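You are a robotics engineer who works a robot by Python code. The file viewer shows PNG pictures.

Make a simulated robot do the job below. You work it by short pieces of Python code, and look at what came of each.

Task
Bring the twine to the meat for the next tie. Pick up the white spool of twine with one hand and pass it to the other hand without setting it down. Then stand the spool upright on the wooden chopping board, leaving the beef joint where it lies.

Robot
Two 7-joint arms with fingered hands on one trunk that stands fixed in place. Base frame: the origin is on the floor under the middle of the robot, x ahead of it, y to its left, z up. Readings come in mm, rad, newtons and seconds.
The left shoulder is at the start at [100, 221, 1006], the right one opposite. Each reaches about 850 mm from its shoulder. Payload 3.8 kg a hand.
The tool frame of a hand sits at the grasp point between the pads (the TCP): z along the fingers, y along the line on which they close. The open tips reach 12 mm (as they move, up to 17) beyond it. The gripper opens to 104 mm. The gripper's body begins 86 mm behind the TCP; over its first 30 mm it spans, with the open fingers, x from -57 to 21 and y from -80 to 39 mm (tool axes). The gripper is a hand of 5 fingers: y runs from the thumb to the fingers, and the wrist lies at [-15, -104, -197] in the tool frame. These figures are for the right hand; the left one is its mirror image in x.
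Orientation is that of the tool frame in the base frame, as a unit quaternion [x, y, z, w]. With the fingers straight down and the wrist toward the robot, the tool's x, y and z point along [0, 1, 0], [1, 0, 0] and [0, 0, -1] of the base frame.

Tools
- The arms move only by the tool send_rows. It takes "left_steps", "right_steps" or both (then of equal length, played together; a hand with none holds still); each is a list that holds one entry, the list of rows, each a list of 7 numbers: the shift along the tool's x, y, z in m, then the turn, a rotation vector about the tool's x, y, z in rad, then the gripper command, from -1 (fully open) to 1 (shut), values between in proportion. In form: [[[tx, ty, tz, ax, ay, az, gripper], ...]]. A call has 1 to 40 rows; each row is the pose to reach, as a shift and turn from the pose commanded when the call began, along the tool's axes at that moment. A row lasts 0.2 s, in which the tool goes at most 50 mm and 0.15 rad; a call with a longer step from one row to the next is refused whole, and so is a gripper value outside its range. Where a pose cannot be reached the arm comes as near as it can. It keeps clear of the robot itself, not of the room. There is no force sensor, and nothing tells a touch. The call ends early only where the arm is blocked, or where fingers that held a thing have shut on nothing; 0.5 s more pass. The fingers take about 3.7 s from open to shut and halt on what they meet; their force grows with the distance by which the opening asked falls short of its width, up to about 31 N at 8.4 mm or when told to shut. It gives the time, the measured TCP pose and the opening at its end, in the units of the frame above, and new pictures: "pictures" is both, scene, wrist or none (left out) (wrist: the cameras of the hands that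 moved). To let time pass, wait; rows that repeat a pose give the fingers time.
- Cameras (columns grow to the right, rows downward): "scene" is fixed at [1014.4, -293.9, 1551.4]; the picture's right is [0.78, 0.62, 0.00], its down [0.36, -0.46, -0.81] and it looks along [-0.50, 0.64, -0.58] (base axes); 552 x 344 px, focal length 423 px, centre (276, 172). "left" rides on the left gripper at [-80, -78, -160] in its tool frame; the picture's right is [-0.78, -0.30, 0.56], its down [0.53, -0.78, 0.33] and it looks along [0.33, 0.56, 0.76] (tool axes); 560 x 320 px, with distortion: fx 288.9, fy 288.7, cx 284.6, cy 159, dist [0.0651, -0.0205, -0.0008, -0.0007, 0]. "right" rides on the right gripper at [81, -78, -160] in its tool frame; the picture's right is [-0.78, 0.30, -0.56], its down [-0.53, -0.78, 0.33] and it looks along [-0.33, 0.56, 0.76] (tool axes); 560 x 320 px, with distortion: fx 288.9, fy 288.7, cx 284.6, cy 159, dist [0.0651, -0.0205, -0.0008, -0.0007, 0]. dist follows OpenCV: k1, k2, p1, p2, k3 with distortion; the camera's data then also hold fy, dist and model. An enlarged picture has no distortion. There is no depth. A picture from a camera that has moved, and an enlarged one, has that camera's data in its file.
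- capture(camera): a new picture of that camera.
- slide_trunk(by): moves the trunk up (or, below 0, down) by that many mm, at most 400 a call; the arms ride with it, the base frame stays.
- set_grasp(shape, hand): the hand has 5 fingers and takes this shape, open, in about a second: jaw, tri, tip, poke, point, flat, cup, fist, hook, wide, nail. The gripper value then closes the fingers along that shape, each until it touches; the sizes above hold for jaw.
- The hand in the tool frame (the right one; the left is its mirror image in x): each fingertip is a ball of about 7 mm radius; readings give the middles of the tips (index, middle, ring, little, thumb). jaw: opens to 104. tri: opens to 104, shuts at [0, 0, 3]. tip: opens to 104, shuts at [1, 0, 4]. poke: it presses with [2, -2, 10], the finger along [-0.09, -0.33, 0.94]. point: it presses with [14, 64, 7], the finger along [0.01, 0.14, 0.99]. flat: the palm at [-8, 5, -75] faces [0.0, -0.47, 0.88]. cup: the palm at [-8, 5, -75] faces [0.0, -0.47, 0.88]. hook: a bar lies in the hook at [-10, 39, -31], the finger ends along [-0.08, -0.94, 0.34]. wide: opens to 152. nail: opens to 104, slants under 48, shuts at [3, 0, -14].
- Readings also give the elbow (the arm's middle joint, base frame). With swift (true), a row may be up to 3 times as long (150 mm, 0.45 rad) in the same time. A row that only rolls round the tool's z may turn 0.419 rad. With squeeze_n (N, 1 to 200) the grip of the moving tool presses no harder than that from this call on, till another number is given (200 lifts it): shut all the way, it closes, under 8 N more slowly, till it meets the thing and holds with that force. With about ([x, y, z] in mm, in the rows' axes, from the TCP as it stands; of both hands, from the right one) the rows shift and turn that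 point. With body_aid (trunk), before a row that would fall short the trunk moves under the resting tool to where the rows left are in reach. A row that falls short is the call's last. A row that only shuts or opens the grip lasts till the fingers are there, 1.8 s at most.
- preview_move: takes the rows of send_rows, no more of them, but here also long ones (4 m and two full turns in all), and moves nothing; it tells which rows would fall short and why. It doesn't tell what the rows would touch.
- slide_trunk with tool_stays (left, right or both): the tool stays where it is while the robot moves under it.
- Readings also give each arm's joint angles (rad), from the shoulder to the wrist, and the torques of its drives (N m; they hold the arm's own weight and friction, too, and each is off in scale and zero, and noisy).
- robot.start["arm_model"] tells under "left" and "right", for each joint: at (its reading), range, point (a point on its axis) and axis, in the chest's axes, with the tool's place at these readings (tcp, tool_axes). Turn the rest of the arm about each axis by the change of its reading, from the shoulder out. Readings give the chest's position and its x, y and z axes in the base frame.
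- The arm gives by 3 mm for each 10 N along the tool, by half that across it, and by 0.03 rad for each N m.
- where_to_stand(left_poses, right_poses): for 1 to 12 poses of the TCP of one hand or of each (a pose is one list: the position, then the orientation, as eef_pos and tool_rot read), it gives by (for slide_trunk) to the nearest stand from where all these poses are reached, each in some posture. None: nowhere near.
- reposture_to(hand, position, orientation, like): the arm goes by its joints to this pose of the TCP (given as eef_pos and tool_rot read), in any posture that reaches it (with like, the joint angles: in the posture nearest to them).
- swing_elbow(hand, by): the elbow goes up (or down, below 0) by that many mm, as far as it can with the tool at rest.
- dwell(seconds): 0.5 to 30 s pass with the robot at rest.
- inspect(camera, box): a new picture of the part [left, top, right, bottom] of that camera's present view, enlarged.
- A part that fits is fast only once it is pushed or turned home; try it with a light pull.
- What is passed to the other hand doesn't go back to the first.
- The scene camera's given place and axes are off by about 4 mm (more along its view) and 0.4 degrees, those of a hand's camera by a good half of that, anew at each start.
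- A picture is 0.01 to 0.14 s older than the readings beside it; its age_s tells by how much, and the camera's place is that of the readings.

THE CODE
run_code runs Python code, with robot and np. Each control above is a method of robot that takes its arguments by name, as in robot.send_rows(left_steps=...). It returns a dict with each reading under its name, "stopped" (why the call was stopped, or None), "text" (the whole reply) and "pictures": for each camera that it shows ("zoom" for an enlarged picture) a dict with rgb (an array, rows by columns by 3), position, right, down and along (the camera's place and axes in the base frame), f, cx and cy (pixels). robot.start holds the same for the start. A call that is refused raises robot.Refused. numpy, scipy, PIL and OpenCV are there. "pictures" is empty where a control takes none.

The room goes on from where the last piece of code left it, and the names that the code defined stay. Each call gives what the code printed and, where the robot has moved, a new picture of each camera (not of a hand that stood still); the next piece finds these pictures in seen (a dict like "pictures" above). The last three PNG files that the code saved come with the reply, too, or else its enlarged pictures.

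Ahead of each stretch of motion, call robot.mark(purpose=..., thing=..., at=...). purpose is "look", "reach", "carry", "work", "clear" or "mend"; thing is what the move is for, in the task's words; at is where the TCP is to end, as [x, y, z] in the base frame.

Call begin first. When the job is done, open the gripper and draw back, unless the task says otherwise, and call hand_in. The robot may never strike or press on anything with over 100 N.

Request:
begin()

```text
The code runs in /workdir/runs/start0.
clock: 0.0
left_eef_pos: [350.2, 387.1, 1121.3]
left_tool_rot: [0.707, 0.707, 0.0, 0.001]
left_opening: 103.6
left_shape: jaw
left_fingertips: [[-6.3, 58.5, 2.0], [11.4, 59.3, 4.1], [28.1, 60.1, 0.8], [43.1, 57.1, -19.0], [-0.3, -58.9, 1.3]]
left_joint angles: [0.496, 1.595, 0.955, 1.984, 1.799, -2.0, 0.48]
left_joint torques: [4.83, 9.96, 5.02, -1.02, -0.27, 1.02, -0.07]
left_elbow: [111.2, 511.1, 1039.6]
right_eef_pos: [525.8, -45.5, 1170.1]
right_tool_rot: [0.706, 0.708, -0.001, -0.001]
right_opening: 103.9
right_shape: jaw
right_fingertips: [[6.5, 58.2, 3.9], [-10.9, 59.3, 3.4], [-28.5, 58.5, 0.1], [-42.0, 56.8, -18.6], [-0.4, -59.7, 2.1]]
right_joint angles: [2.384, 0.349, -1.07, 1.419, -1.799, 1.984, -2.157]
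right_joint torques: [9.82, 0.68, 7.35, -0.81, -0.66, -0.38, 0.01]
right_elbow: [343.6, -294.3, 1152.5]
trunk travel left (down, up): [-104.0, 352.0]
chest position: [62.7, 0.6, 1019.5]
chest axes: [[0.9483, 0.0003, -0.3174], [-0.0004, 1.0, -0.0001], [0.3174, 0.0002, 0.9483]]
at 0 s; pictures: scene, right, left
```

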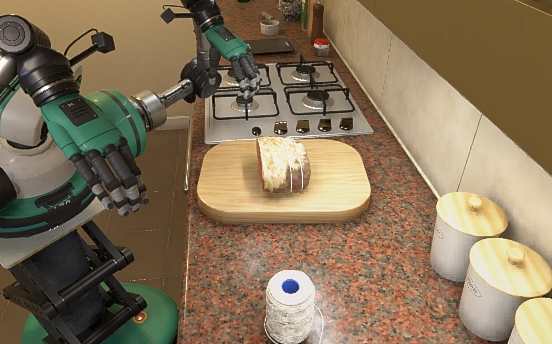

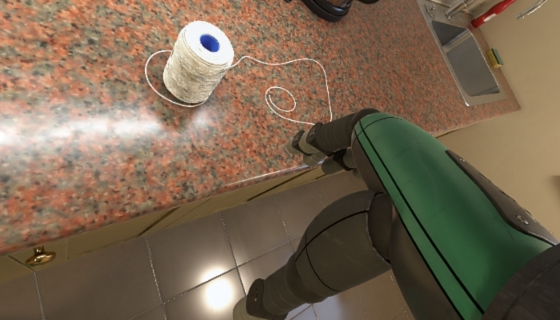

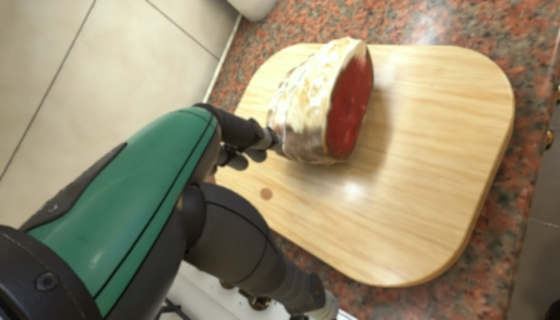

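```python
import numpy as np, cv2
from PIL import Image
s=robot.start
print(s.keys())
print(s['text'])
print(s['arm_model'])
for k,v in s['pictures'].items():
    print(k,{a:b for a,b in v.items() if a!='rgb'})
    Image.fromarray(v['rgb']).resize((v['rgb'].shape[1]*2,v['rgb'].shape[0]*2),Image.LANCZOS).save(k+'0.png')
```

```text
dict_keys(['stopped', 'text', 'clock', 'left_eef_pos', 'left_tool_rot', 'left_opening', 'left_shape', 'left_fingertips', 'left_joint angles', 'left_joint torques', 'left_elbow', 'right_eef_pos', 'right_tool_rot', 'right_opening', 'right_shape', 'right_fingertips', 'right_joint angles', 'right_joint torques', 'right_elbow', 'trunk travel left (down, up)', 'chest position', 'chest axes', 'pictures', 'arm_model'])
clock: 0.0
left_eef_pos: [350.2, 387.1, 1121.3]
left_tool_rot: [0.707, 0.707, 0.0, 0.001]
left_opening: 103.6
left_shape: jaw
left_fingertips: [[-6.3, 58.5, 2.0], [11.4, 59.3, 4.1], [28.1, 60.1, 0.8], [43.1, 57.1, -19.0], [-0.3, -58.9, 1.3]]
left_joint angles: [0.496, 1.595, 0.955, 1.984, 1.799, -2.0, 0.48]
left_joint torques: [4.83, 9.96, 5.02, -1.02, -0.27, 1.02, -0.07]
left_elbow: [111.2, 511.1, 1039.6]
right_eef_pos: [525.8, -45.5, 1170.1]
right_tool_rot: [0.706, 0.708, -0.001, -0.001]
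right_opening: 103.9
right_shape: jaw
right_fingertips: [[6.5, 58.2, 3.9], [-10.9, 59.3, 3.4], [-28.5, 58.5, 0.1], [-42.0, 56.8, -18.6], [-0.4, -59.7, 2.1]]
right_joint angles: [2.384, 0.349, -1.07, 1.419, -1.799, 1.984, -2.157]
right_joint torques: [9.82, 0.68, 7.35, -0.81, -0.66, -0.38, 0.01]
right_elbow: [343.6, -294.3, 1152.5]
trunk travel left (down, up): [-104.0, 352.0]
chest position: [62.7, 0.6, 1019.5]
chest axes: [[0.9483, 0.0003, -0.3174], [-0.0004, 1.0, -0.0001], [0.3174, 0.0002, 0.9483]]
{'left': {'at': [0.4955, 1.59558, 0.95539, 1.98374, 1.79961, -1.99962, 0.47927], 'range': [[-1.15192, 2.96706], [-0.40143, 2.56563], [-2.56563, 2.56563], [0.03491, 2.51327], [-2.86234, 2.86234], [-2.00713, 2.00713], [-3.00197, 3.00197]], 'point': [[39.6, 152.0, 0.2], [39.6, 221.0, 0.2], [38.6, 308.6, 2.1], [39.7, 512.3, 35.9], [52.8, 495.1, 142.8], [78.3, 401.5, 343.6], [123.6, 401.5, 312.5]], 'axis': [[0.0, -1.0, -0.0001], [0.8796, 0.0, 0.4757], [0.0118, -0.9997, -0.0218], [0.9928, 0.0143, -0.1192], [-0.1142, 0.4197, -0.9004], [-0.2613, -0.8871, -0.3804], [-0.8242, 0.0, 0.5663]], 'slides': [False, False, False, False, False, False, False], 'tcp': [239.9, 386.5, 189.7], 'tool_axes': [[0.0002, 1.0, 0.0004], [0.9483, -0.0003, 0.3174], [0.3174, 0.0003, -0.9483]]}, 'right': {'at': [2.38429, 0.34889, -1.06901, 1.41913, -1.79926, 1.98461, -2.15705], 'range': [[-1.15192, 2.96706], [-0.40143, 2.56563], [-2.56563, 2.56563], [0.03491, 2.51327], [-2.86234, 2.86234], [-2.00713, 2.00713], [-3.00197, 3.00197]], 'point': [[39.6, -152.2, 0.2], [39.6, -221.2, 0.2], [96.2, -251.2, 60.0], [223.8, -296.7, 215.9], [238.7, -230.3, 301.1], [228.7, -60.2, 445.0], [274.0, -60.2, 413.8]], 'axis': [[0.0, -1.0, -0.0001], [0.7269, 0.0001, -0.6867], [0.6453, -0.3419, 0.6831], [-0.7502, -0.452, 0.4825], [-0.0446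, 0.7627, 0.6452], [-0.4726, 0.5529, -0.6863], [0.8238, 0.0006, -0.5668]], 'slides': [False, False, False, False, False, False, False], 'tcp': [390.2, -45.1, 291.0], 'tool_axes': [[-0.0008, 1.0, -0.0001], [0.9485, 0.0008, 0.3168], [0.3168, 0.0001, -0.9485]]}}
scene {'position': array([1014.4, -293.9, 1551.4]), 'right': array([0.7847, 0.6199, 0.    ]), 'down': array([ 0.3622, -0.4585, -0.8115]), 'along': array([-0.503 ,  0.6368, -0.5844]), 'f': 423.3, 'cx': 276.0, 'cy': 172.0, 'age_s': 0.032}
right {'position': array([ 446.9,   35.5, 1331.4]), 'right': array([ 0.2967, -0.7763,  0.5561]), 'down': array([-0.7769, -0.5348, -0.3322]), 'along': array([ 0.5553, -0.3335, -0.7618]), 'f': 288.9, 'cx': 284.6, 'cy': 159.0, 'fy': 288.7, 'dist': array([ 0.0651, -0.0205, -0.0008, -0.0007,  0.    ]), 'model': 'radial', 'age_s': 0.045}
left {'position': array([ 272.5,  305.9, 1283.9]), 'right': array([-0.2963, -0.7759, -0.557 ]), 'down': array([-0.7775,  0.5347, -0.3313]), 'along': array([ 0.5548,  0.3348, -0.7617]), 'f': 288.9, 'cx': 284.6, 'cy': 159.0, 'fy': 288.7, 'dist': array([ 0.0651, -0.0205, -0.0008, -0.0007,  0.    ]), 'model': 'radial', 'age_s': 0.034}
at 0 s; pictures: scene0.png, right0.png, left0.png
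```

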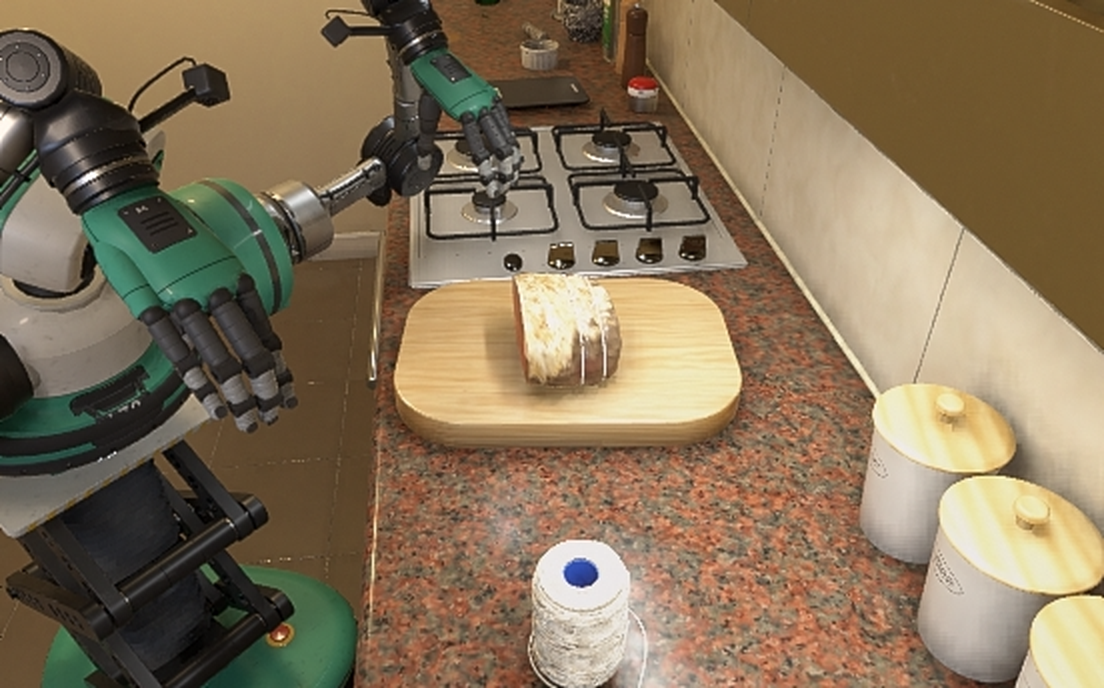

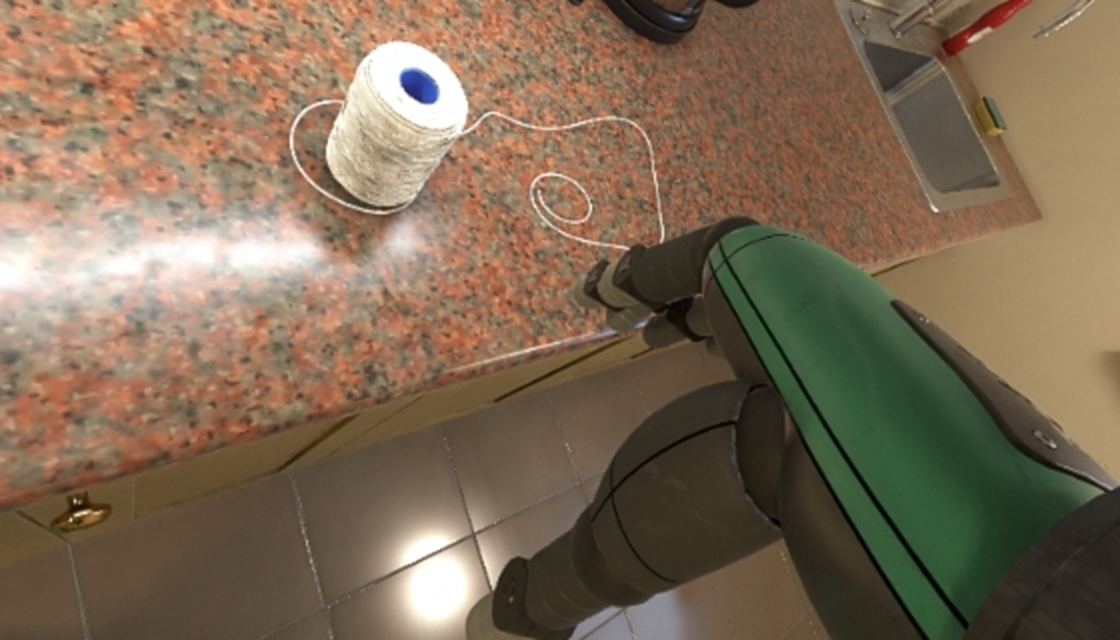

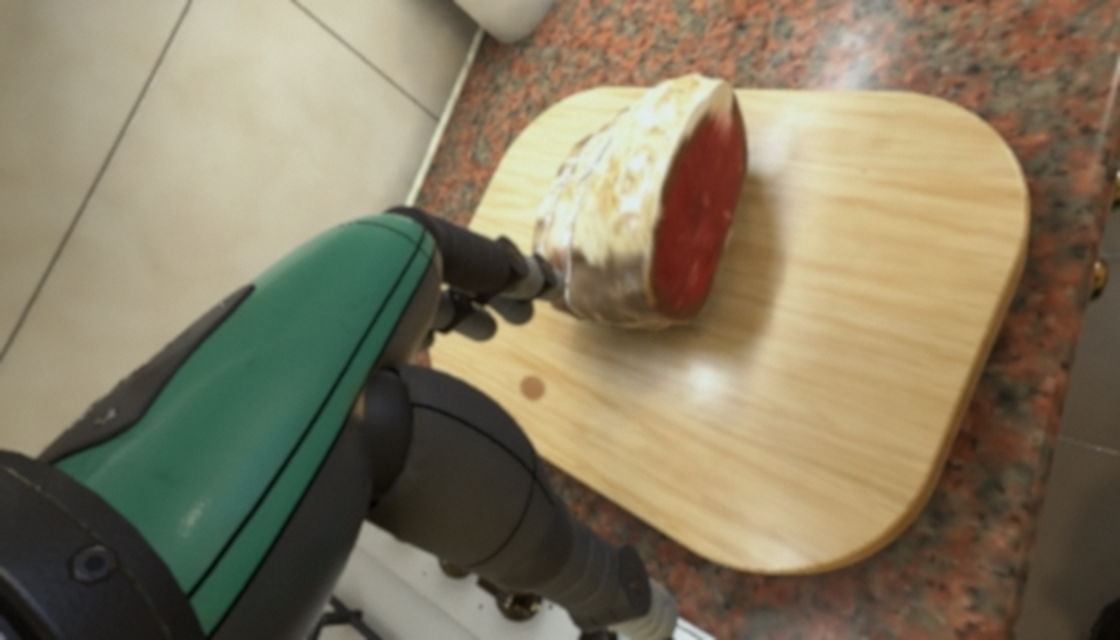

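```python
z1=robot.inspect(camera='scene',box=[235,255,355,344])['pictures']['zoom']
z2=robot.inspect(camera='right',box=[130,5,270,115])['pictures']['zoom']
z3=robot.inspect(camera='scene',box=[185,115,385,240])['pictures']['zoom']
for i,z in enumerate((z1,z2,z3)):
    print(z['rgb'].shape,{a:b for a,b in z.items() if a!='rgb'})
    Image.fromarray(z['rgb']).save(f'z{i}.png')
```

```text
(344, 552, 3) {'position': array([1014.4, -293.9, 1551.4]), 'right': array([0.7847, 0.6199, 0.    ]), 'down': array([ 0.3622, -0.4585, -0.8115]), 'along': array([-0.503 ,  0.6368, -0.5844]), 'f': 1636.2, 'cx': 202.6, 'cy': -320.8, 'age_s': 0.032}
(318, 560, 3) {'position': array([ 446.9,   35.5, 1331.4]), 'right': array([ 0.2967, -0.7763,  0.5561]), 'down': array([-0.7769, -0.5348, -0.3322]), 'along': array([ 0.5553, -0.3335, -0.7618]), 'f': 849.5, 'cx': 523.9, 'cy': 445.0, 'age_s': 0.045}
(344, 552, 3) {'position': array([1014.4, -293.9, 1551.4]), 'right': array([0.7847, 0.6199, 0.    ]), 'down': array([ 0.3622, -0.4585, -0.8115]), 'along': array([-0.503 ,  0.6368, -0.5844]), 'f': 1164.9, 'cx': 251.2, 'cy': 156.9, 'age_s': 0.032}
at 0 s; pictures: z0.png, z1.png, z2.png
```

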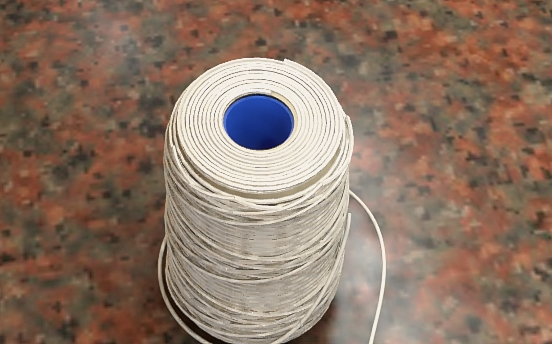

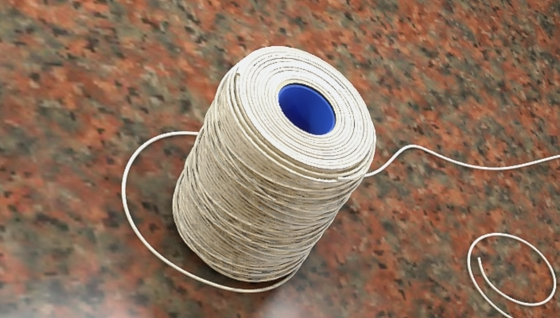

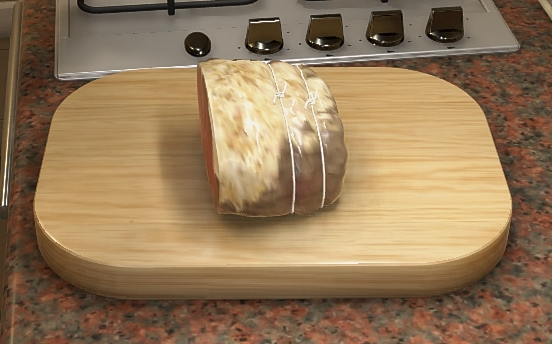

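```python
from scipy.spatial.transform import Rotation as Rot
def ray(c,u,v):
    if 'dist' in c and c.get('dist') is not None:
        K=np.array([[c['f'],0,c['cx']],[0,c.get('fy',c['f']),c['cy']],[0,0,1]])
        x,y=cv2.undistortPoints(np.array([[[u,v]]],float),K,np.array(c['dist']))[0,0]
    else:
        x=(u-c['cx'])/c['f'];y=(v-c['cy'])/c['f']
    d=c['right']*x+c['down']*y+c['along']
    return np.array(c['position'],float),d/np.linalg.norm(d)
def proj(c,P):
    P=np.atleast_2d(P)-c['position']
    X=np.stack([P@c['right'],P@c['down'],P@c['along']],1)
    if 'dist' in c and c.get('dist') is not None:
        K=np.array([[c['f'],0,c['cx']],[0,c.get('fy',c['f']),c['cy']],[0,0,1]])
        return cv2.projectPoints(X,np.zeros(3),np.zeros(3),K,np.array(c['dist']))[0][:,0]
    return np.stack([c['cx']+c['f']*X[:,0]/X[:,2],c['cy']+c['f']*X[:,1]/X[:,2]],1)
def tri(*rays):
    A=np.zeros((3,3));b=np.zeros(3)
    for o,d in rays:
        M=np.eye(3)-np.outer(d,d);A+=M;b+=M@o
    p=np.linalg.solve(A,b)
    return p,[np.linalg.norm(np.cross(p-o,d)) for o,d in rays]
def onz(c,u,v,z):
    o,d=ray(c,u,v);return o+d*(z-o[2])/d[2]
P0=s['pictures']
top,e=tri(ray(z1,258,122),ray(z2,307,108));print(top,e)
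for u,v in [(176,125),(344,125),(258,58),(258,195)]: print(onz(z1,u,v,top[2])-top)
for u,v in [(165,150),(352,150)]: print(onz(z1,u,v,top[2]-10)-top)
```

```text
[ 763.91785138   63.71266856 1018.29659826] [np.float64(3.3187293533110864), np.float64(3.318729353311118)]
[-25.54752642 -25.50817683   0.        ]
[27.77632455 16.61678203  0.        ]
[-20.51595824  23.18791181   0.        ]
[ 20.64133459 -31.9649393    0.        ]
[-26.29049768 -31.82674847 -10.        ]
[ 33.26072722  15.21773263 -10.        ]
at 0 s; pictures: none, as the robot has not moved
```

```python
z4=robot.inspect(camera='left',box=[200,10,540,300])['pictures']['zoom']
z5=robot.inspect(camera='right',box=[0,0,300,170])['pictures']['zoom']
z6=robot.inspect(camera='scene',box=[170,200,410,344])['pictures']['zoom']
def up(z,n,k=2):
    Image.fromarray(z['rgb']).resize((z['rgb'].shape[1]*k,z['rgb'].shape[0]*k),Image.LANCZOS).save(n)
up(z4,'a.png');up(z5,'b.png');up(z6,'c.png')
```

```text
at 0 s; pictures: a.png, b.png, c.png
```

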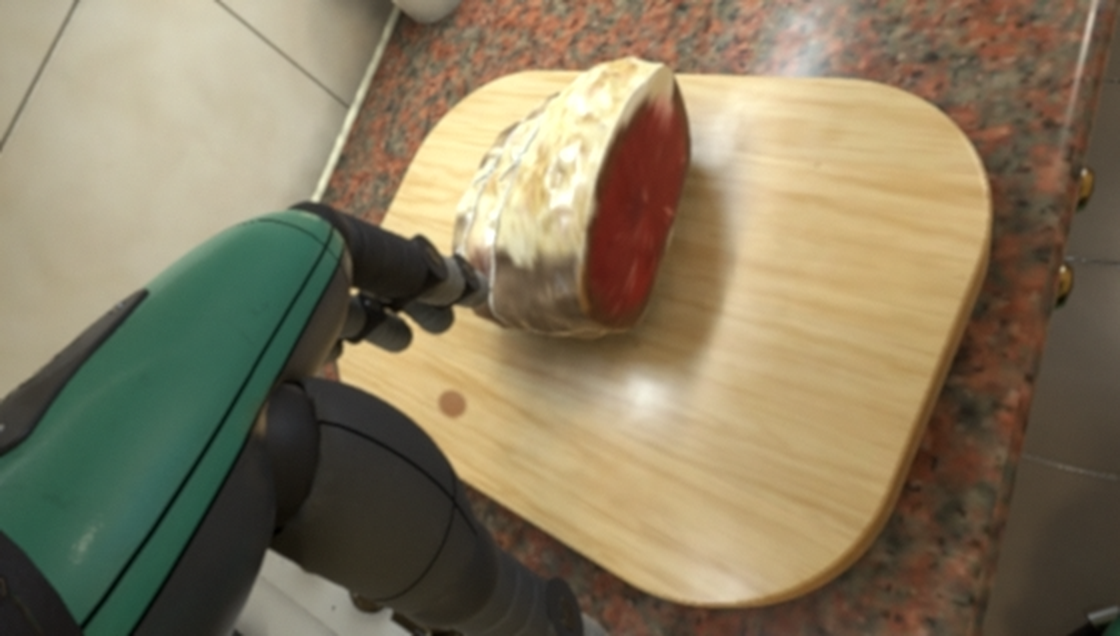

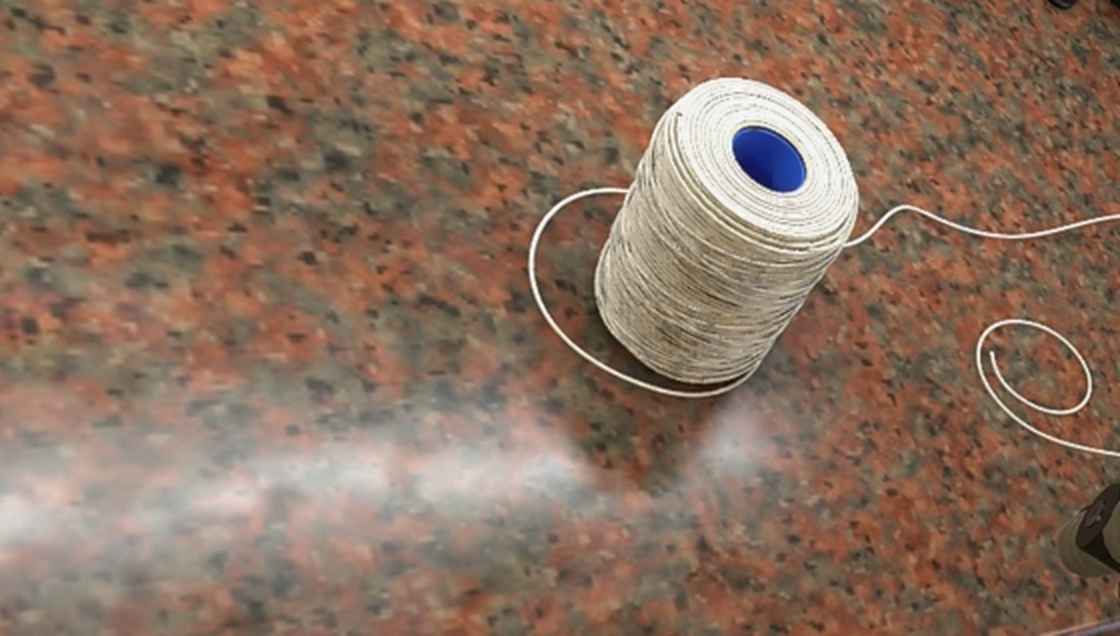

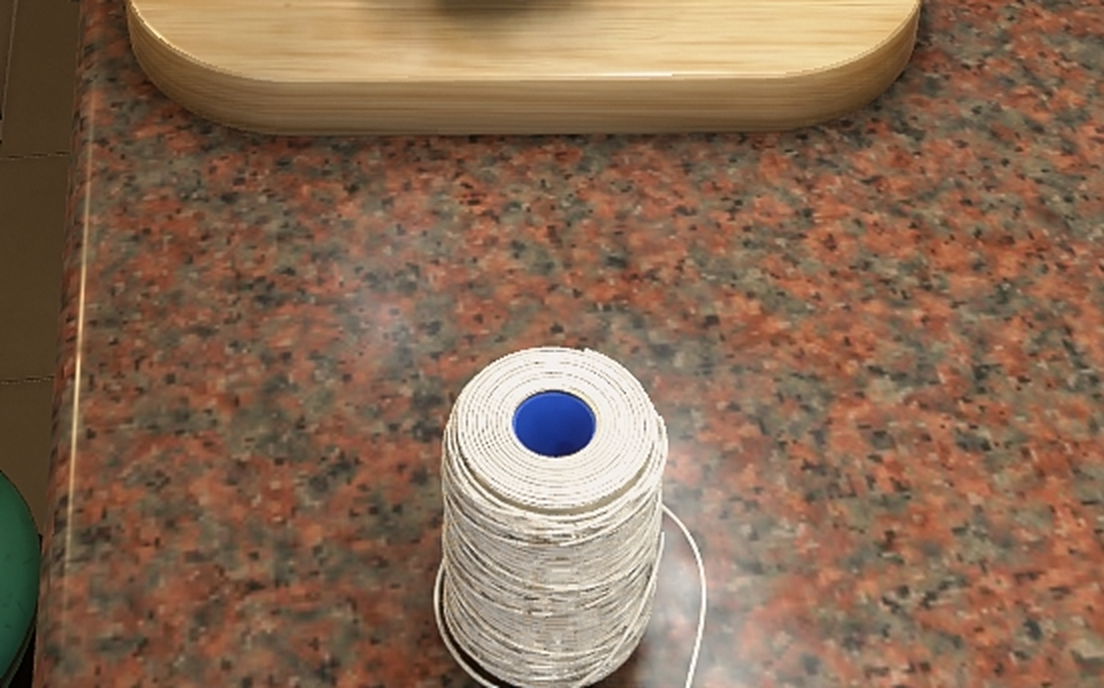

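```python
def ortho(c,z,x0,x1,y0,y1,res=1.0):
    xs=np.arange(x1,x0,-res);ys=np.arange(y1,y0,-res)
    X,Y=np.meshgrid(xs,ys,indexing='ij')
    P=np.stack([X.ravel(),Y.ravel(),np.full(X.size,z)],1)
    uv=proj(c,P).reshape(X.shape+(2,)).astype(np.float32)
    return cv2.remap(c['rgb'],uv[...,0],uv[...,1],cv2.INTER_LINEAR)
def feat(im):
    f=im.astype(np.float32);g=(f[...,0]-f[...,1])/(f.sum(2)+30)
    return cv2.GaussianBlur(g,(0,0),2)-cv2.GaussianBlur(g,(0,0),10)
def match(c1,c2,z,box,m=25):
    x0,x1,y0,y1=box
    a=feat(ortho(c1,z,x0-m,x1+m,y0-m,y1+m));b=feat(ortho(c2,z,x0-m,x1+m,y0-m,y1+m))[m:-m,m:-m]
    r=cv2.matchTemplate(a,b,cv2.TM_CCOEFF_NORMED);i,j=np.unravel_index(r.argmax(),r.shape)
    return round(float(r.max()),2),m-i,m-j
print(onz(z5,100,80,915),onz(z6,280,130,915), onz(z4,330,15,915))
for z in range(890,940,5):
    print(z,match(z6,z5,z,(690,770,150,220)))
a=ortho(z6,915,500,900,-100,400);b=ortho(z5,915,500,900,-100,400);c=ortho(z4,915,500,900,-100,400)
Image.fromarray(np.hstack([a,b,c])).save('a.png')
```

```text
[695.50380486 223.01790903 915.        ] [663.00118888 202.86501695 915.        ] [681.09343354 251.59272815 915.        ]
890 (0.56, np.int64(-25), np.int64(2))
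895 (0.65, np.int64(-22), np.int64(0))
900 (0.68, np.int64(-16), np.int64(-2))
905 (0.73, np.int64(-11), np.int64(-4))
910 (0.77, np.int64(-5), np.int64(-6))
915 (0.81, np.int64(0), np.int64(-8))
920 (0.85, np.int64(6), np.int64(-10))
925 (0.88, np.int64(12), np.int64(-12))
930 (0.9, np.int64(17), np.int64(-13))
935 (0.91, np.int64(23), np.int64(-15))
at 0 s; pictures: a.png
```

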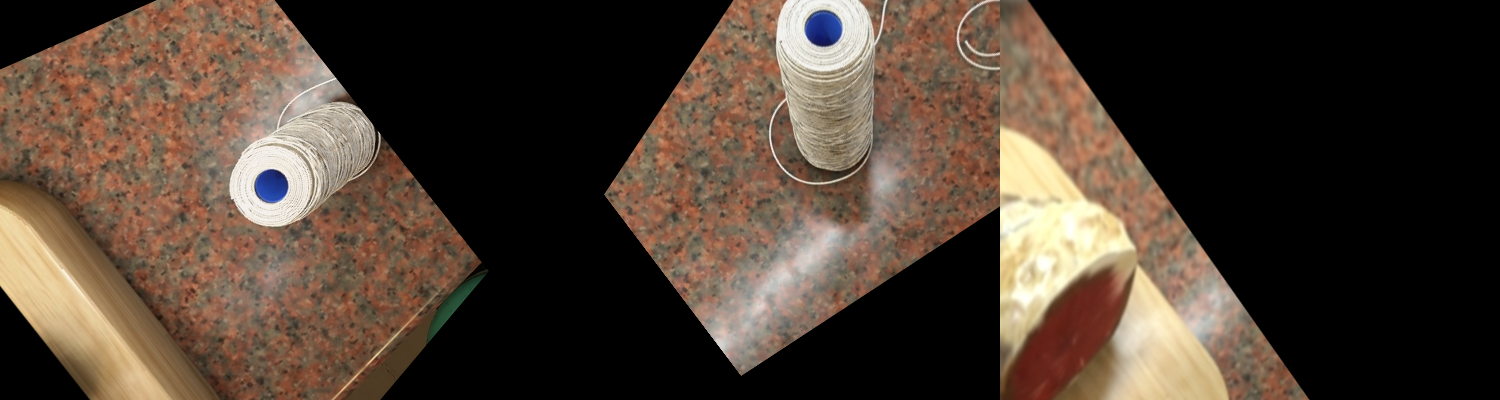

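```python
from scipy.optimize import least_squares
sp=[(300,266),(200,266),(400,264),(460,257),(497,235),(511,210),(505,170),(490,125),(470,92),(430,72),(380,66),(150,68),(100,77),(65,100),(48,140),(38,185),(35,210),(50,240),(95,262),(140,266)]
lp=[(750,74),(850,79),(930,103),(975,150),(990,205),(978,270),(935,380),(890,490),(850,550),(790,590),(720,604),(650,592),(560,541),(470,486),(340,370),(400,185),(440,120),(490,83),(540,70)]
lp=[(u/2,v/2) for u,v in lp]
def sdf(p,q):
    cx,cy,a,hx,hy,r=q
    d=p[:,:2]-[cx,cy];c,s_=np.cos(a),np.sin(a)
    l=np.abs(np.stack([d@[c,s_],d@[-s_,c]],1))-[hx-r,hy-r]
    return np.linalg.norm(np.maximum(l,0),axis=1)+np.minimum(l.max(1),0)-r
def res(q):
    A=np.array([onz(z3,u,v,q[6]) for u,v in sp]+[onz(z4,u,v,q[6]) for u,v in lp])
    return sdf(A,q[:6])
r=least_squares(res,[520,360,0.67,200,150,60,945]);print(r.x,np.round(r.fun,1));board=r.x
# thickness from the scene
p=onz(z3,300,266,board[6]);
for zz in (905,910,915,920): print(zz,proj(z3,[p[0],p[1],zz]))
def drawcyl(c,cen,r,z0,z1,k=2,axis=None):
    im=cv2.resize(c['rgb'],None,fx=k,fy=k,interpolation=cv2.INTER_CUBIC)
    t=np.linspace(0,2*np.pi,90)
    for z in (z0,(z0+z1)/2,z1):
        uv=proj(c,np.stack([cen[0]+r*np.cos(t),cen[1]+r*np.sin(t),np.full(90,z)],1))
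        cv2.polylines(im,[((uv+.5)*k).astype(np.int32)],True,(0,255,0),1)
    return im
Image.fromarray(drawcyl(z2,onz(z2,307,108,1018),38,912,1018)).save('a.png')
Image.fromarray(drawcyl(z1,onz(z1,258,122,1018),38,912,1018)).save('b.png')
a=ortho(z3,board[6],200,800,50,650);b=ortho(z4,board[6],200,800,50,650)
Image.fromarray(np.hstack([a,b])).save('c.png')
```

```text
[5.10819441e+02 3.81805095e+02 6.79042475e-01 2.00765296e+02
 1.49725632e+02 9.38545311e+01 9.49135759e+02] [ 2.7  1.8  1.1 -0.8 -3.7 -4.7 -3.6 -4.4 -3.  -1.6 -2.6 -2.7  3.1  4.2
  6.1  5.9  6.5  7.8  5.1  1.5 -2.3 -4.2 -5.  -5.6 -5.4 -4.3 -4.3 -4.9
 -4.1 -2.9 -1.4  0.9  2.1  2.4  5.   8.4  6.9  1.6 -2. ]
905 [[298.71060336 307.56812227]]
910 [[298.85909807 302.98326548]]
915 [[299.00852393 298.36965883]]
920 [[299.15888973 293.72703105]]
at 0 s; pictures: a.png, b.png, c.png
```

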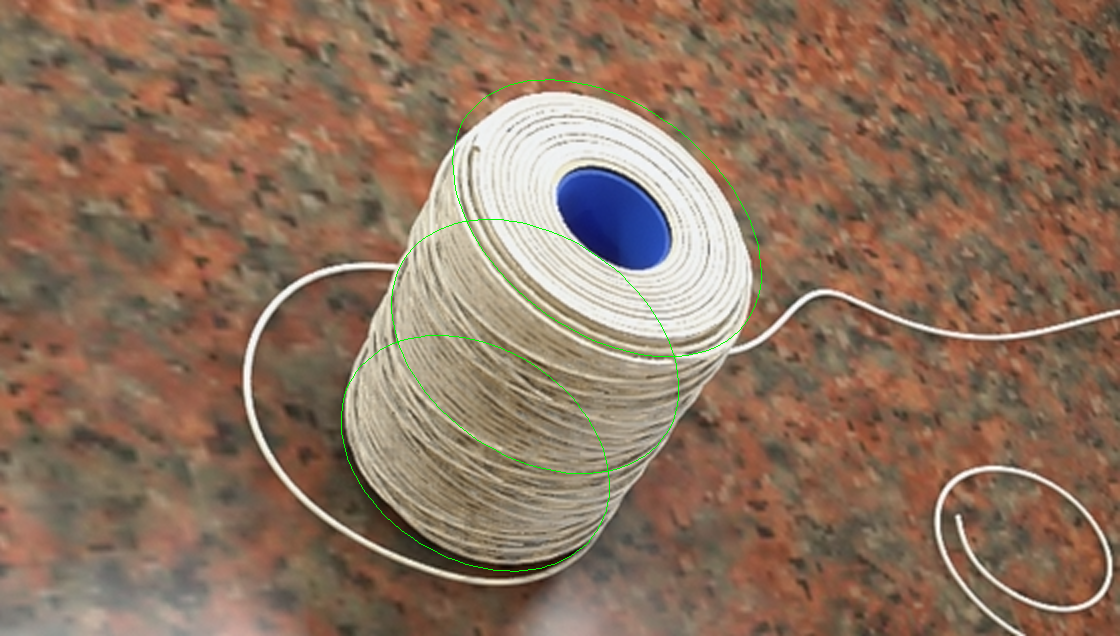

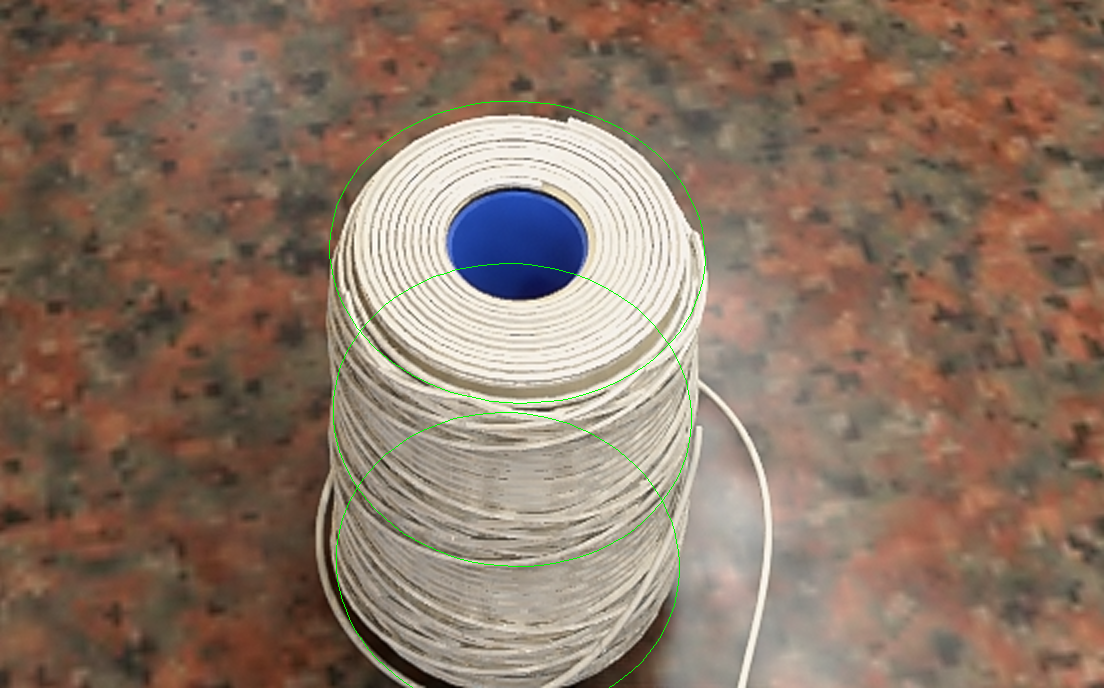

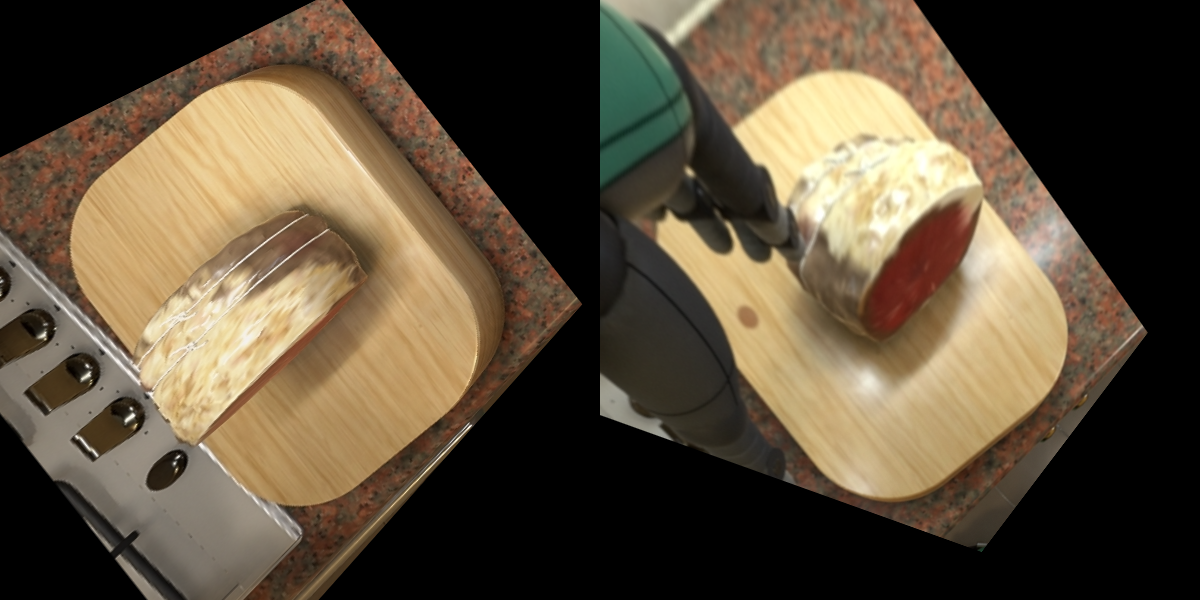

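```python
from scipy.spatial.transform import Slerp
ba=np.array([np.cos(board[2]),np.sin(board[2]),0]);bb=np.array([-ba[1],ba[0],0]);bc=np.array([board[0],board[1],949])
# beef cut face: intersect left-camera outline with vertical planes and compare with the scene
face=[(665,66),(690,130),(675,225),(640,318),(615,333),(583,305),(585,230),(605,140),(635,90)]
for off in (-35,-45,-55):
    pts=[]
    for u,v in face:
        o,d=ray(z4,u/2,v/2);t=(off-(o-bc)@ba)/(d@ba);pts.append(o+t*d)
    pts=np.array(pts);print(off,np.round((pts-bc)@bb),np.round(pts[:,2]),np.round(proj(z3,pts)).tolist())
def Rside(al,th):
    al,th=np.radians([al,th]);f=np.array([np.cos(al),np.sin(al),0]);u=np.array([0,0,1.])
    z=f*np.cos(th)-u*np.sin(th);x=f*np.sin(th)+u*np.cos(th)
    return np.stack([x,np.cross(z,x),z],1)
def Rtop(psi,tilt=0):
    psi,t=np.radians([psi,tilt]);y=np.array([np.cos(psi),np.sin(psi),0]);z0=np.array([0,0,-1.]);x0=np.cross(y,z0)
    z=z0*np.cos(t)-x0*np.sin(t)
    return np.stack([np.cross(y,z),y,z],1)
def pose(p,R): return [float(a) for a in p]+[float(a) for a in Rot.from_matrix(R).as_quat()]
print(robot.where_to_stand(right_poses=[pose([764,64,968],Rside(70,20)),pose([560,140,1034],Rside(70,20))],left_poses=[pose([560,140,1121],Rtop(-30,12)),pose([412,300,1033],Rtop(-50,12))])['text'])
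zz=robot.inspect(camera='scene',box=[0,0,280,230])['pictures']['zoom'];up(zz,'a.png')
zz2=robot.inspect(camera='scene',box=[150,0,280,110])['pictures']['zoom'];up(zz2,'b.png')
```

```text
-35 [-109. -102.  -52.   11.   29.   28.   -6.  -49.  -83.] [1009.  958.  928.  920.  941.  986. 1013. 1030. 1025.] [[238.0, 172.0], [239.0, 217.0], [239.0, 209.0], [239.0, 172.0], [239.0, 142.0], [238.0, 102.0], [238.0, 96.0], [238.0, 108.0], [238.0, 137.0]]
-45 [-99. -92. -45.  15.  32.  31.  -1. -42. -74.] [1023.  974.  946.  939.  959. 1001. 1027. 1043. 1038.] [[225.0, 150.0], [226.0, 194.0], [227.0, 187.0], [227.0, 153.0], [227.0, 124.0], [227.0, 85.0], [226.0, 79.0], [226.0, 90.0], [225.0, 117.0]]
-55 [-89. -82. -38.  19.  35.  34.   4. -35. -65.] [1037.  991.  964.  957.  976. 1016. 1041. 1056. 1051.] [[212.0, 128.0], [214.0, 171.0], [215.0, 165.0], [216.0, 134.0], [216.0, 106.0], [215.0, 69.0], [214.0, 62.0], [213.0, 72.0], [213.0, 97.0]]
by: 0.0
at 0 s; pictures: scene, a.png, b.png
```

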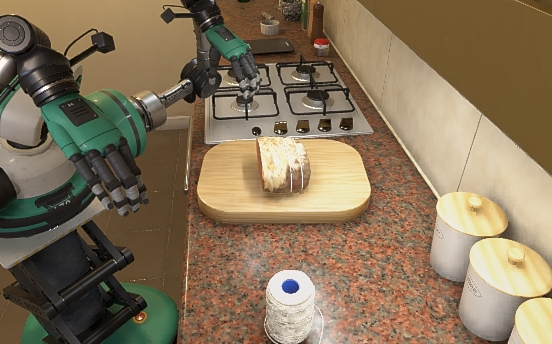

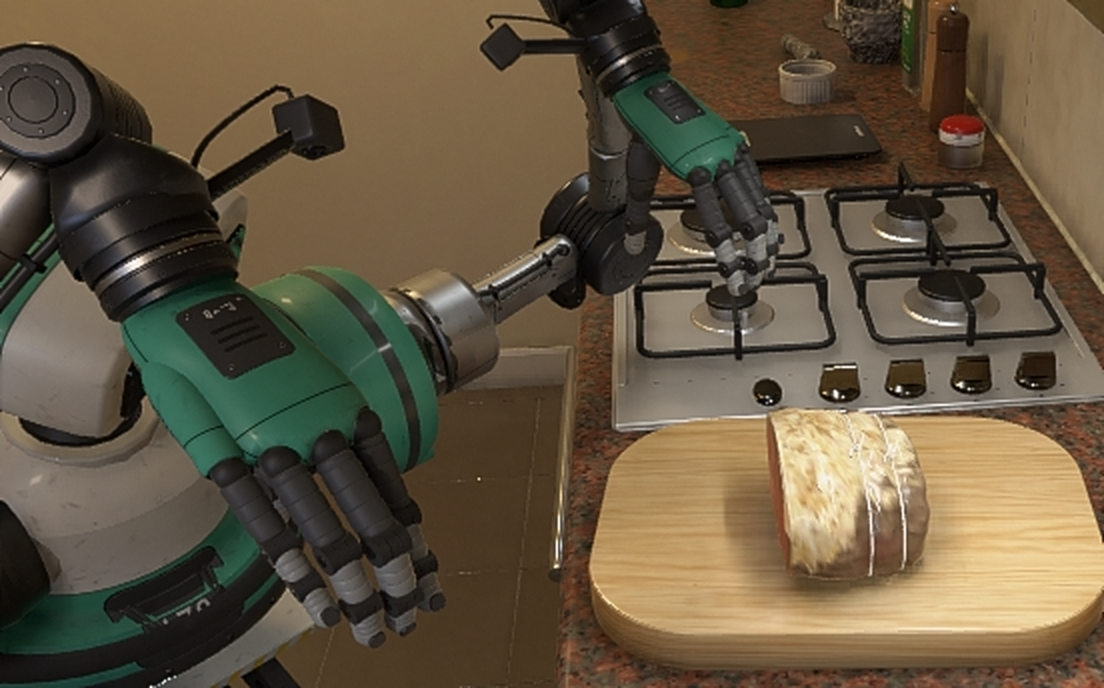

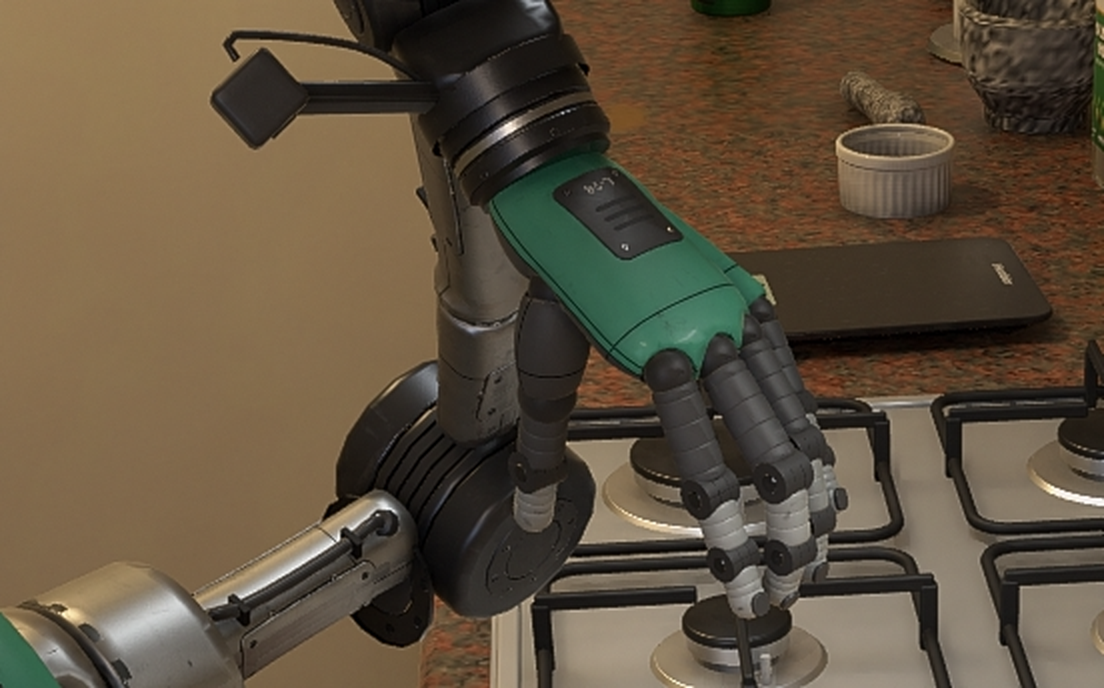

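```python
from scipy.interpolate import CubicSpline
def meas(r,h): return np.array(r[h+'_eef_pos'],float),Rot.from_quat(r[h+'_tool_rot']).as_matrix()
cmd={h:meas(s,h) for h in ('left','right')}
def rows(h,path):
    p0,R0=cmd[h]
    return [[[*map(float,R0.T@(np.array(p)-p0)/1000),*map(float,Rot.from_matrix(R0.T@R).as_rotvec()),float(g)] for p,R,g in path]]
def ease(n):
    t=np.arange(1,n+1)/n
    return 0.35*t+0.65*(3*t**2-2*t**3)
def bez(pts,t):
    pts=[np.array(p,float) for p in pts]
    while len(pts)>1: pts=[a*(1-t)+b*t for a,b in zip(pts,pts[1:])]
    return pts[0]
def mk(h,pts,R1,n,g0,g1=None,start=None):
    p0,R0=start or cmd[h];sl=Slerp([0,1],Rot.from_matrix([R0,R1]));g1=g0 if g1 is None else g1
    return [(bez([p0]+list(pts),t),sl(min(t,1)).as_matrix(),g0+(g1-g0)*t) for t in ease(n)]
def steps(h,path):
    a=[cmd[h]]+[(p,R) for p,R,g in path]
    return round(max(np.linalg.norm(x[0]-y[0]) for x,y in zip(a,a[1:])),1),round(max(Rot.from_matrix(x[1].T@y[1]).magnitude() for x,y in zip(a,a[1:])),3)
def go(left=None,right=None,preview=False,**k):
    a={}
    if left: a['left_steps']=rows('left',left)
    if right: a['right_steps']=rows('right',right)
    if preview: return robot.preview_move(**a)
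    r=robot.send_rows(**a,**k)
    for h,p in (('left',left),('right',right)):
        if p:
            cmd[h]=(np.array(p[-1][0],float),p[-1][1]) if not r['stopped'] else meas(r,h)
            m=meas(r,h);print(h,'err',np.round(m[0]-cmd[h][0],1),np.round(Rot.from_matrix(m[1]@cmd[h][1].T).as_rotvec(),3))
    return r
def handcaps(h,op):
    y=op/2+7.5;k=(104-op)/2
    C=[([6,y,3],[10,64-.5*k,-35],9),([10,64-.5*k,-35],[13,42,-76],10),([-11,y,4],[-12,66-.5*k,-38],9),([-12,66-.5*k,-38],[-12,42,-78],10),
       ([-28,y,0],[-32,64-.5*k,-42],9),([-32,64-.5*k,-42],[-33,38,-82],10),([-43,y-2,-19],[-48,56-.5*k,-52],9),([-48,56-.5*k,-52],[-49,30,-88],9),
       ([0,-y,2],[0,-56+.6*k,-28],10),([0,-56+.6*k,-28],[0,-45+.3*k,-58],12),([0,-45+.3*k,-62],[0,-32,-92],17),
       ([5,32,-88],[0,-35,-128],18),([-40,25,-95],[-32,-35,-128],18),([-18,32,-90],[-16,-35,-128],18),
       ([-15,-62,-142],[-15,-104,-197],40),([85,-84,-168],[85,-84,-168],28),([85,-84,-168],[10,-80,-165],10),([85,-100,-190],[10,-90,-180],6)]
    out=[]
    for a,b,r in C:
        for t in np.linspace(0,1,7): out.append([*(np.array(a)*(1-t)+np.array(b)*t),r])
    out=np.array(out,float)
    if h=='left': out[:,0]*=-1
    return out
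def world(h,p,R,op):
    c=handcaps(h,op);return c[:,:3]@R.T+p,c[:,3]
def clr(A,B):
    d=np.linalg.norm(A[0][:,None]-B[0][None],axis=2)-A[1][:,None]-B[1][None]
    i,j=np.unravel_index(d.argmin(),d.shape);return round(d.min(),1),int(i//7),int(j//7)
def cylclr(A,c,z0,z1,r=38):
    dr=np.linalg.norm(A[0][:,:2]-c[:2],axis=1)-r;dz=np.maximum(z0-A[0][:,2],A[0][:,2]-z1)
    d=np.hypot(np.maximum(dr,0),np.maximum(dz,0))+np.minimum(np.maximum(dr,dz),0)-A[1]
    return round(d.min(),1),int(d.argmin()//7)
for th,hh in ((15,56),(20,53),(25,51)):
    A=world('right',np.array([0,0,hh]),Rside(70,th),76);A2=world('right',np.array([0,0,hh]),Rside(70,th),104)
    print(th,'low',(A[0][:,2]-A[1]).min())
    for psi in (-10,-20,-30,-40):
        print('  ',psi,[(tl,clr(A,world('left',np.array([0,0,86]),Rtop(psi,tl),104)),clr(A2,world('left',np.array([0,0,86]),Rtop(psi,tl),76))) for tl in (0,10,20)])
```

```text
15 low 10.382751326517955
   -10 [(0, (np.float64(5.5), 0, 0), (np.float64(6.6), 0, 0)), (10, (np.float64(6.1), 0, 0), (np.float64(7.4), 0, 0)), (20, (np.float64(6.5), 9, 8), (np.float64(8.0), 8, 8))]
   -20 [(0, (np.float64(0.7), 0, 0), (np.float64(5.4), 0, 0)), (10, (np.float64(1.5), 0, 0), (np.float64(6.0), 0, 0)), (20, (np.float64(2.4), 0, 0), (np.float64(4.8), 0, 2))]
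   -30 [(0, (np.float64(-4.1), 0, 0), (np.float64(5.4), 0, 0)), (10, (np.float64(-3.3), 0, 0), (np.float64(4.0), 0, 2)), (20, (np.float64(-2.5), 0, 0), (np.float64(2.7), 0, 2))]
   -40 [(0, (np.float64(-8.7), 1, 0), (np.float64(4.0), 0, 2)), (10, (np.float64(-8.0), 1, 0), (np.float64(2.8), 0, 2)), (20, (np.float64(-7.0), 1, 0), (np.float64(-0.1), 0, 4))]
20 low 10.09160002939364
   -10 [(0, (np.float64(6.9), 0, 0), (np.float64(8.4), 0, 0)), (10, (np.float64(6.7), 9, 8), (np.float64(8.2), 9, 8)), (20, (np.float64(6.6), 9, 8), (np.float64(8.1), 9, 8))]
   -20 [(0, (np.float64(1.7), 0, 0), (np.float64(6.4), 0, 0)), (10, (np.float64(2.2), 0, 0), (np.float64(7.0), 0, 0)), (20, (np.float64(3.0), 0, 0), (np.float64(7.3), 0, 2))]
   -30 [(0, (np.float64(-4.1), 0, 0), (np.float64(5.9), 0, 0)), (10, (np.float64(-3.4), 0, 0), (np.float64(5.9), 0, 2)), (20, (np.float64(-2.5), 0, 0), (np.float64(4.5), 0, 2))]
   -40 [(0, (np.float64(-9.2), 1, 0), (np.float64(5.2), 0, 2)), (10, (np.float64(-8.3), 1, 0), (np.float64(3.9), 0, 2)), (20, (np.float64(-7.3), 1, 0), (np.float64(2.7), 0, 4))]
25 low 11.058512130497345
   -10 [(0, (np.float64(4.0), 15, 15), (np.float64(4.0), 15, 15)), (10, (np.float64(6.0), 9, 8), (np.float64(7.5), 9, 8)), (20, (np.float64(5.9), 9, 8), (np.float64(7.4), 9, 8))]
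   -20 [(0, (np.float64(1.2), 0, 0), (np.float64(6.8), 0, 0)), (10, (np.float64(1.8), 0, 0), (np.float64(7.3), 0, 0)), (20, (np.float64(2.6), 0, 0), (np.float64(8.0), 0, 0))]
   -30 [(0, (np.float64(-5.1), 1, 0), (np.float64(6.0), 0, 0)), (10, (np.float64(-4.8), 1, 0), (np.float64(6.5), 0, 0)), (20, (np.float64(-4.2), 1, 0), (np.float64(5.2), 0, 2))]
   -40 [(0, (np.float64(-10.1), 1, 0), (np.float64(4.6), 1, 0)), (10, (np.float64(-9.8), 1, 0), (np.float64(4.3), 0, 2)), (20, (np.float64(-9.1), 1, 0), (np.float64(3.2), 0, 2))]
at 0 s; pictures: none, as the robot has not moved
```

```python
for th,hh in ((15,56),(22,52),(30,47)):
    A=world('right',np.array([0,0,hh]),Rside(70,th),76);A2=world('right',np.array([0,0,hh]),Rside(70,th),104)
    print(th,'low',(A[0][:,2]-A[1]).min())
    for off in (-10,0,10,20,30,45,60,75,90,110):
        psi=-20+off
        print('  ',off,[(tl,*map(float,clr(A,world('left',np.array([0,0,88]),Rtop(psi,tl),104))),float(clr(A2,world('left',np.array([0,0,88]),Rtop(psi,tl),76))[0])) for tl in (0,15,30)])
```

```text
15 low 10.382751326517955
   -10 [(0, -2.3, 0.0, 0.0, 6.5), (15, -1.3, 0.0, 0.0, 4.9), (30, -0.4, 0.0, 2.0, 2.3)]
   0 [(0, 2.4, 0.0, 0.0, 6.7), (15, 3.6, 0.0, 0.0, 7.2), (30, 3.8, 0.0, 2.0, 5.0)]
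   10 [(0, 7.0, 0.0, 0.0, 8.3), (15, 8.0, 9.0, 8.0, 9.4), (30, 7.3, 0.0, 2.0, 8.4)]
   20 [(0, 3.1, 9.0, 8.0, 6.7), (15, 3.0, 9.0, 8.0, 6.7), (30, 3.0, 9.0, 8.0, 6.7)]
   30 [(0, 0.2, 9.0, 8.0, 5.6), (15, 0.1, 9.0, 8.0, 5.6), (30, 0.1, 9.0, 8.0, 5.7)]
   45 [(0, -4.3, 10.0, 8.0, 5.9), (15, -4.6, 10.0, 8.0, 6.0), (30, -4.7, 10.0, 8.0, 6.2)]
   60 [(0, -7.3, 10.0, 8.0, 6.3), (15, -7.1, 10.0, 8.0, 6.5), (30, -6.9, 10.0, 8.0, 6.7)]
   75 [(0, 0.9, 10.0, 8.0, 12.4), (15, 1.3, 10.0, 8.0, 12.8), (30, 1.7, 10.0, 8.0, 13.0)]
   90 [(0, 9.3, 11.0, 8.0, 21.5), (15, 9.0, 11.0, 8.0, 21.3), (30, 6.6, 15.0, 14.0, 6.6)]
   110 [(0, 2.2, 11.0, 8.0, 16.2), (15, 2.2, 11.0, 8.0, 16.2), (30, -10.6, 15.0, 14.0, -10.6)]
22 low 10.248619528530469
   -10 [(0, -2.6, 1.0, 0.0, 7.3), (15, -1.9, 1.0, 0.0, 7.0), (30, -0.7, 1.0, 0.0, 5.0)]
   0 [(0, 3.1, 0.0, 0.0, 8.1), (15, 4.2, 0.0, 0.0, 9.2), (30, 5.6, 0.0, 0.0, 7.8)]
   10 [(0, 8.3, 9.0, 8.0, 9.7), (15, 8.1, 9.0, 8.0, 9.5), (30, 8.0, 9.0, 8.0, 9.4)]
   20 [(0, 3.6, 9.0, 8.0, 6.7), (15, 3.5, 9.0, 8.0, 6.6), (30, 3.5, 9.0, 8.0, 6.6)]
   30 [(0, -0.6, 9.0, 8.0, 4.7), (15, -0.7, 9.0, 8.0, 4.7), (30, -0.7, 9.0, 8.0, 4.8)]
   45 [(0, -8.2, 10.0, 8.0, 3.4), (15, -8.4, 10.0, 8.0, 3.2), (30, -8.6, 10.0, 8.0, 3.2)]
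   60 [(0, -10.5, 10.0, 8.0, 3.6), (15, -10.2, 10.0, 8.0, 3.8), (30, -9.9, 10.0, 8.0, 4.1)]
   75 [(0, -1.7, 10.0, 8.0, 10.1), (15, -1.3, 10.0, 8.0, 10.4), (30, -0.9, 10.0, 8.0, 10.2)]
   90 [(0, 6.3, 11.0, 8.0, 17.4), (15, 3.6, 15.0, 14.0, 3.6), (30, -13.3, 15.0, 14.0, -13.3)]
   110 [(0, -1.3, 11.0, 8.0, 12.1), (15, -1.3, 11.0, 8.0, 11.1), (30, -28.2, 15.0, 14.0, -28.2)]
30 low 10.260907637269135
   -10 [(0, -4.1, 1.0, 0.0, 6.2), (15, -3.0, 1.0, 0.0, 6.4), (30, -1.6, 1.0, 0.0, 7.0)]
   0 [(0, -1.6, 15.0, 15.0, -1.6), (15, 4.2, 1.0, 0.0, 10.2), (30, 5.2, 1.0, 0.0, 10.7)]
   10 [(0, -2.0, 15.0, 15.0, -2.0), (15, 8.4, 9.0, 8.0, 9.7), (30, 8.4, 9.0, 8.0, 9.6)]
   20 [(0, 3.8, 9.0, 8.0, 5.9), (15, 3.6, 9.0, 8.0, 6.0), (30, 3.5, 9.0, 8.0, 5.9)]
   30 [(0, -1.6, 9.0, 8.0, 3.3), (15, -1.8, 9.0, 8.0, 3.2), (30, -1.8, 9.0, 8.0, 3.2)]
   45 [(0, -12.8, 10.0, 8.0, -0.7), (15, -13.1, 10.0, 8.0, -0.8), (30, -13.3, 10.0, 8.0, -0.8)]
   60 [(0, -14.2, 10.0, 8.0, 0.6), (15, -13.9, 10.0, 8.0, 0.9), (30, -13.6, 10.0, 8.0, 1.2)]
   75 [(0, -4.1, 10.0, 8.0, 6.0), (15, -11.2, 15.0, 14.0, -11.2), (30, -6.7, 15.0, 14.0, -6.7)]
   90 [(0, 1.7, 11.0, 8.0, 11.4), (15, -16.1, 15.0, 14.0, -16.1), (30, -35.9, 15.0, 14.0, -35.9)]
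   110 [(0, -5.7, 11.0, 8.0, 6.4), (15, -5.5, 11.0, 8.0, -2.6), (30, -41.5, 15.0, 14.0, -41.5)]
at 0 s; pictures: none, as the robot has not moved
```

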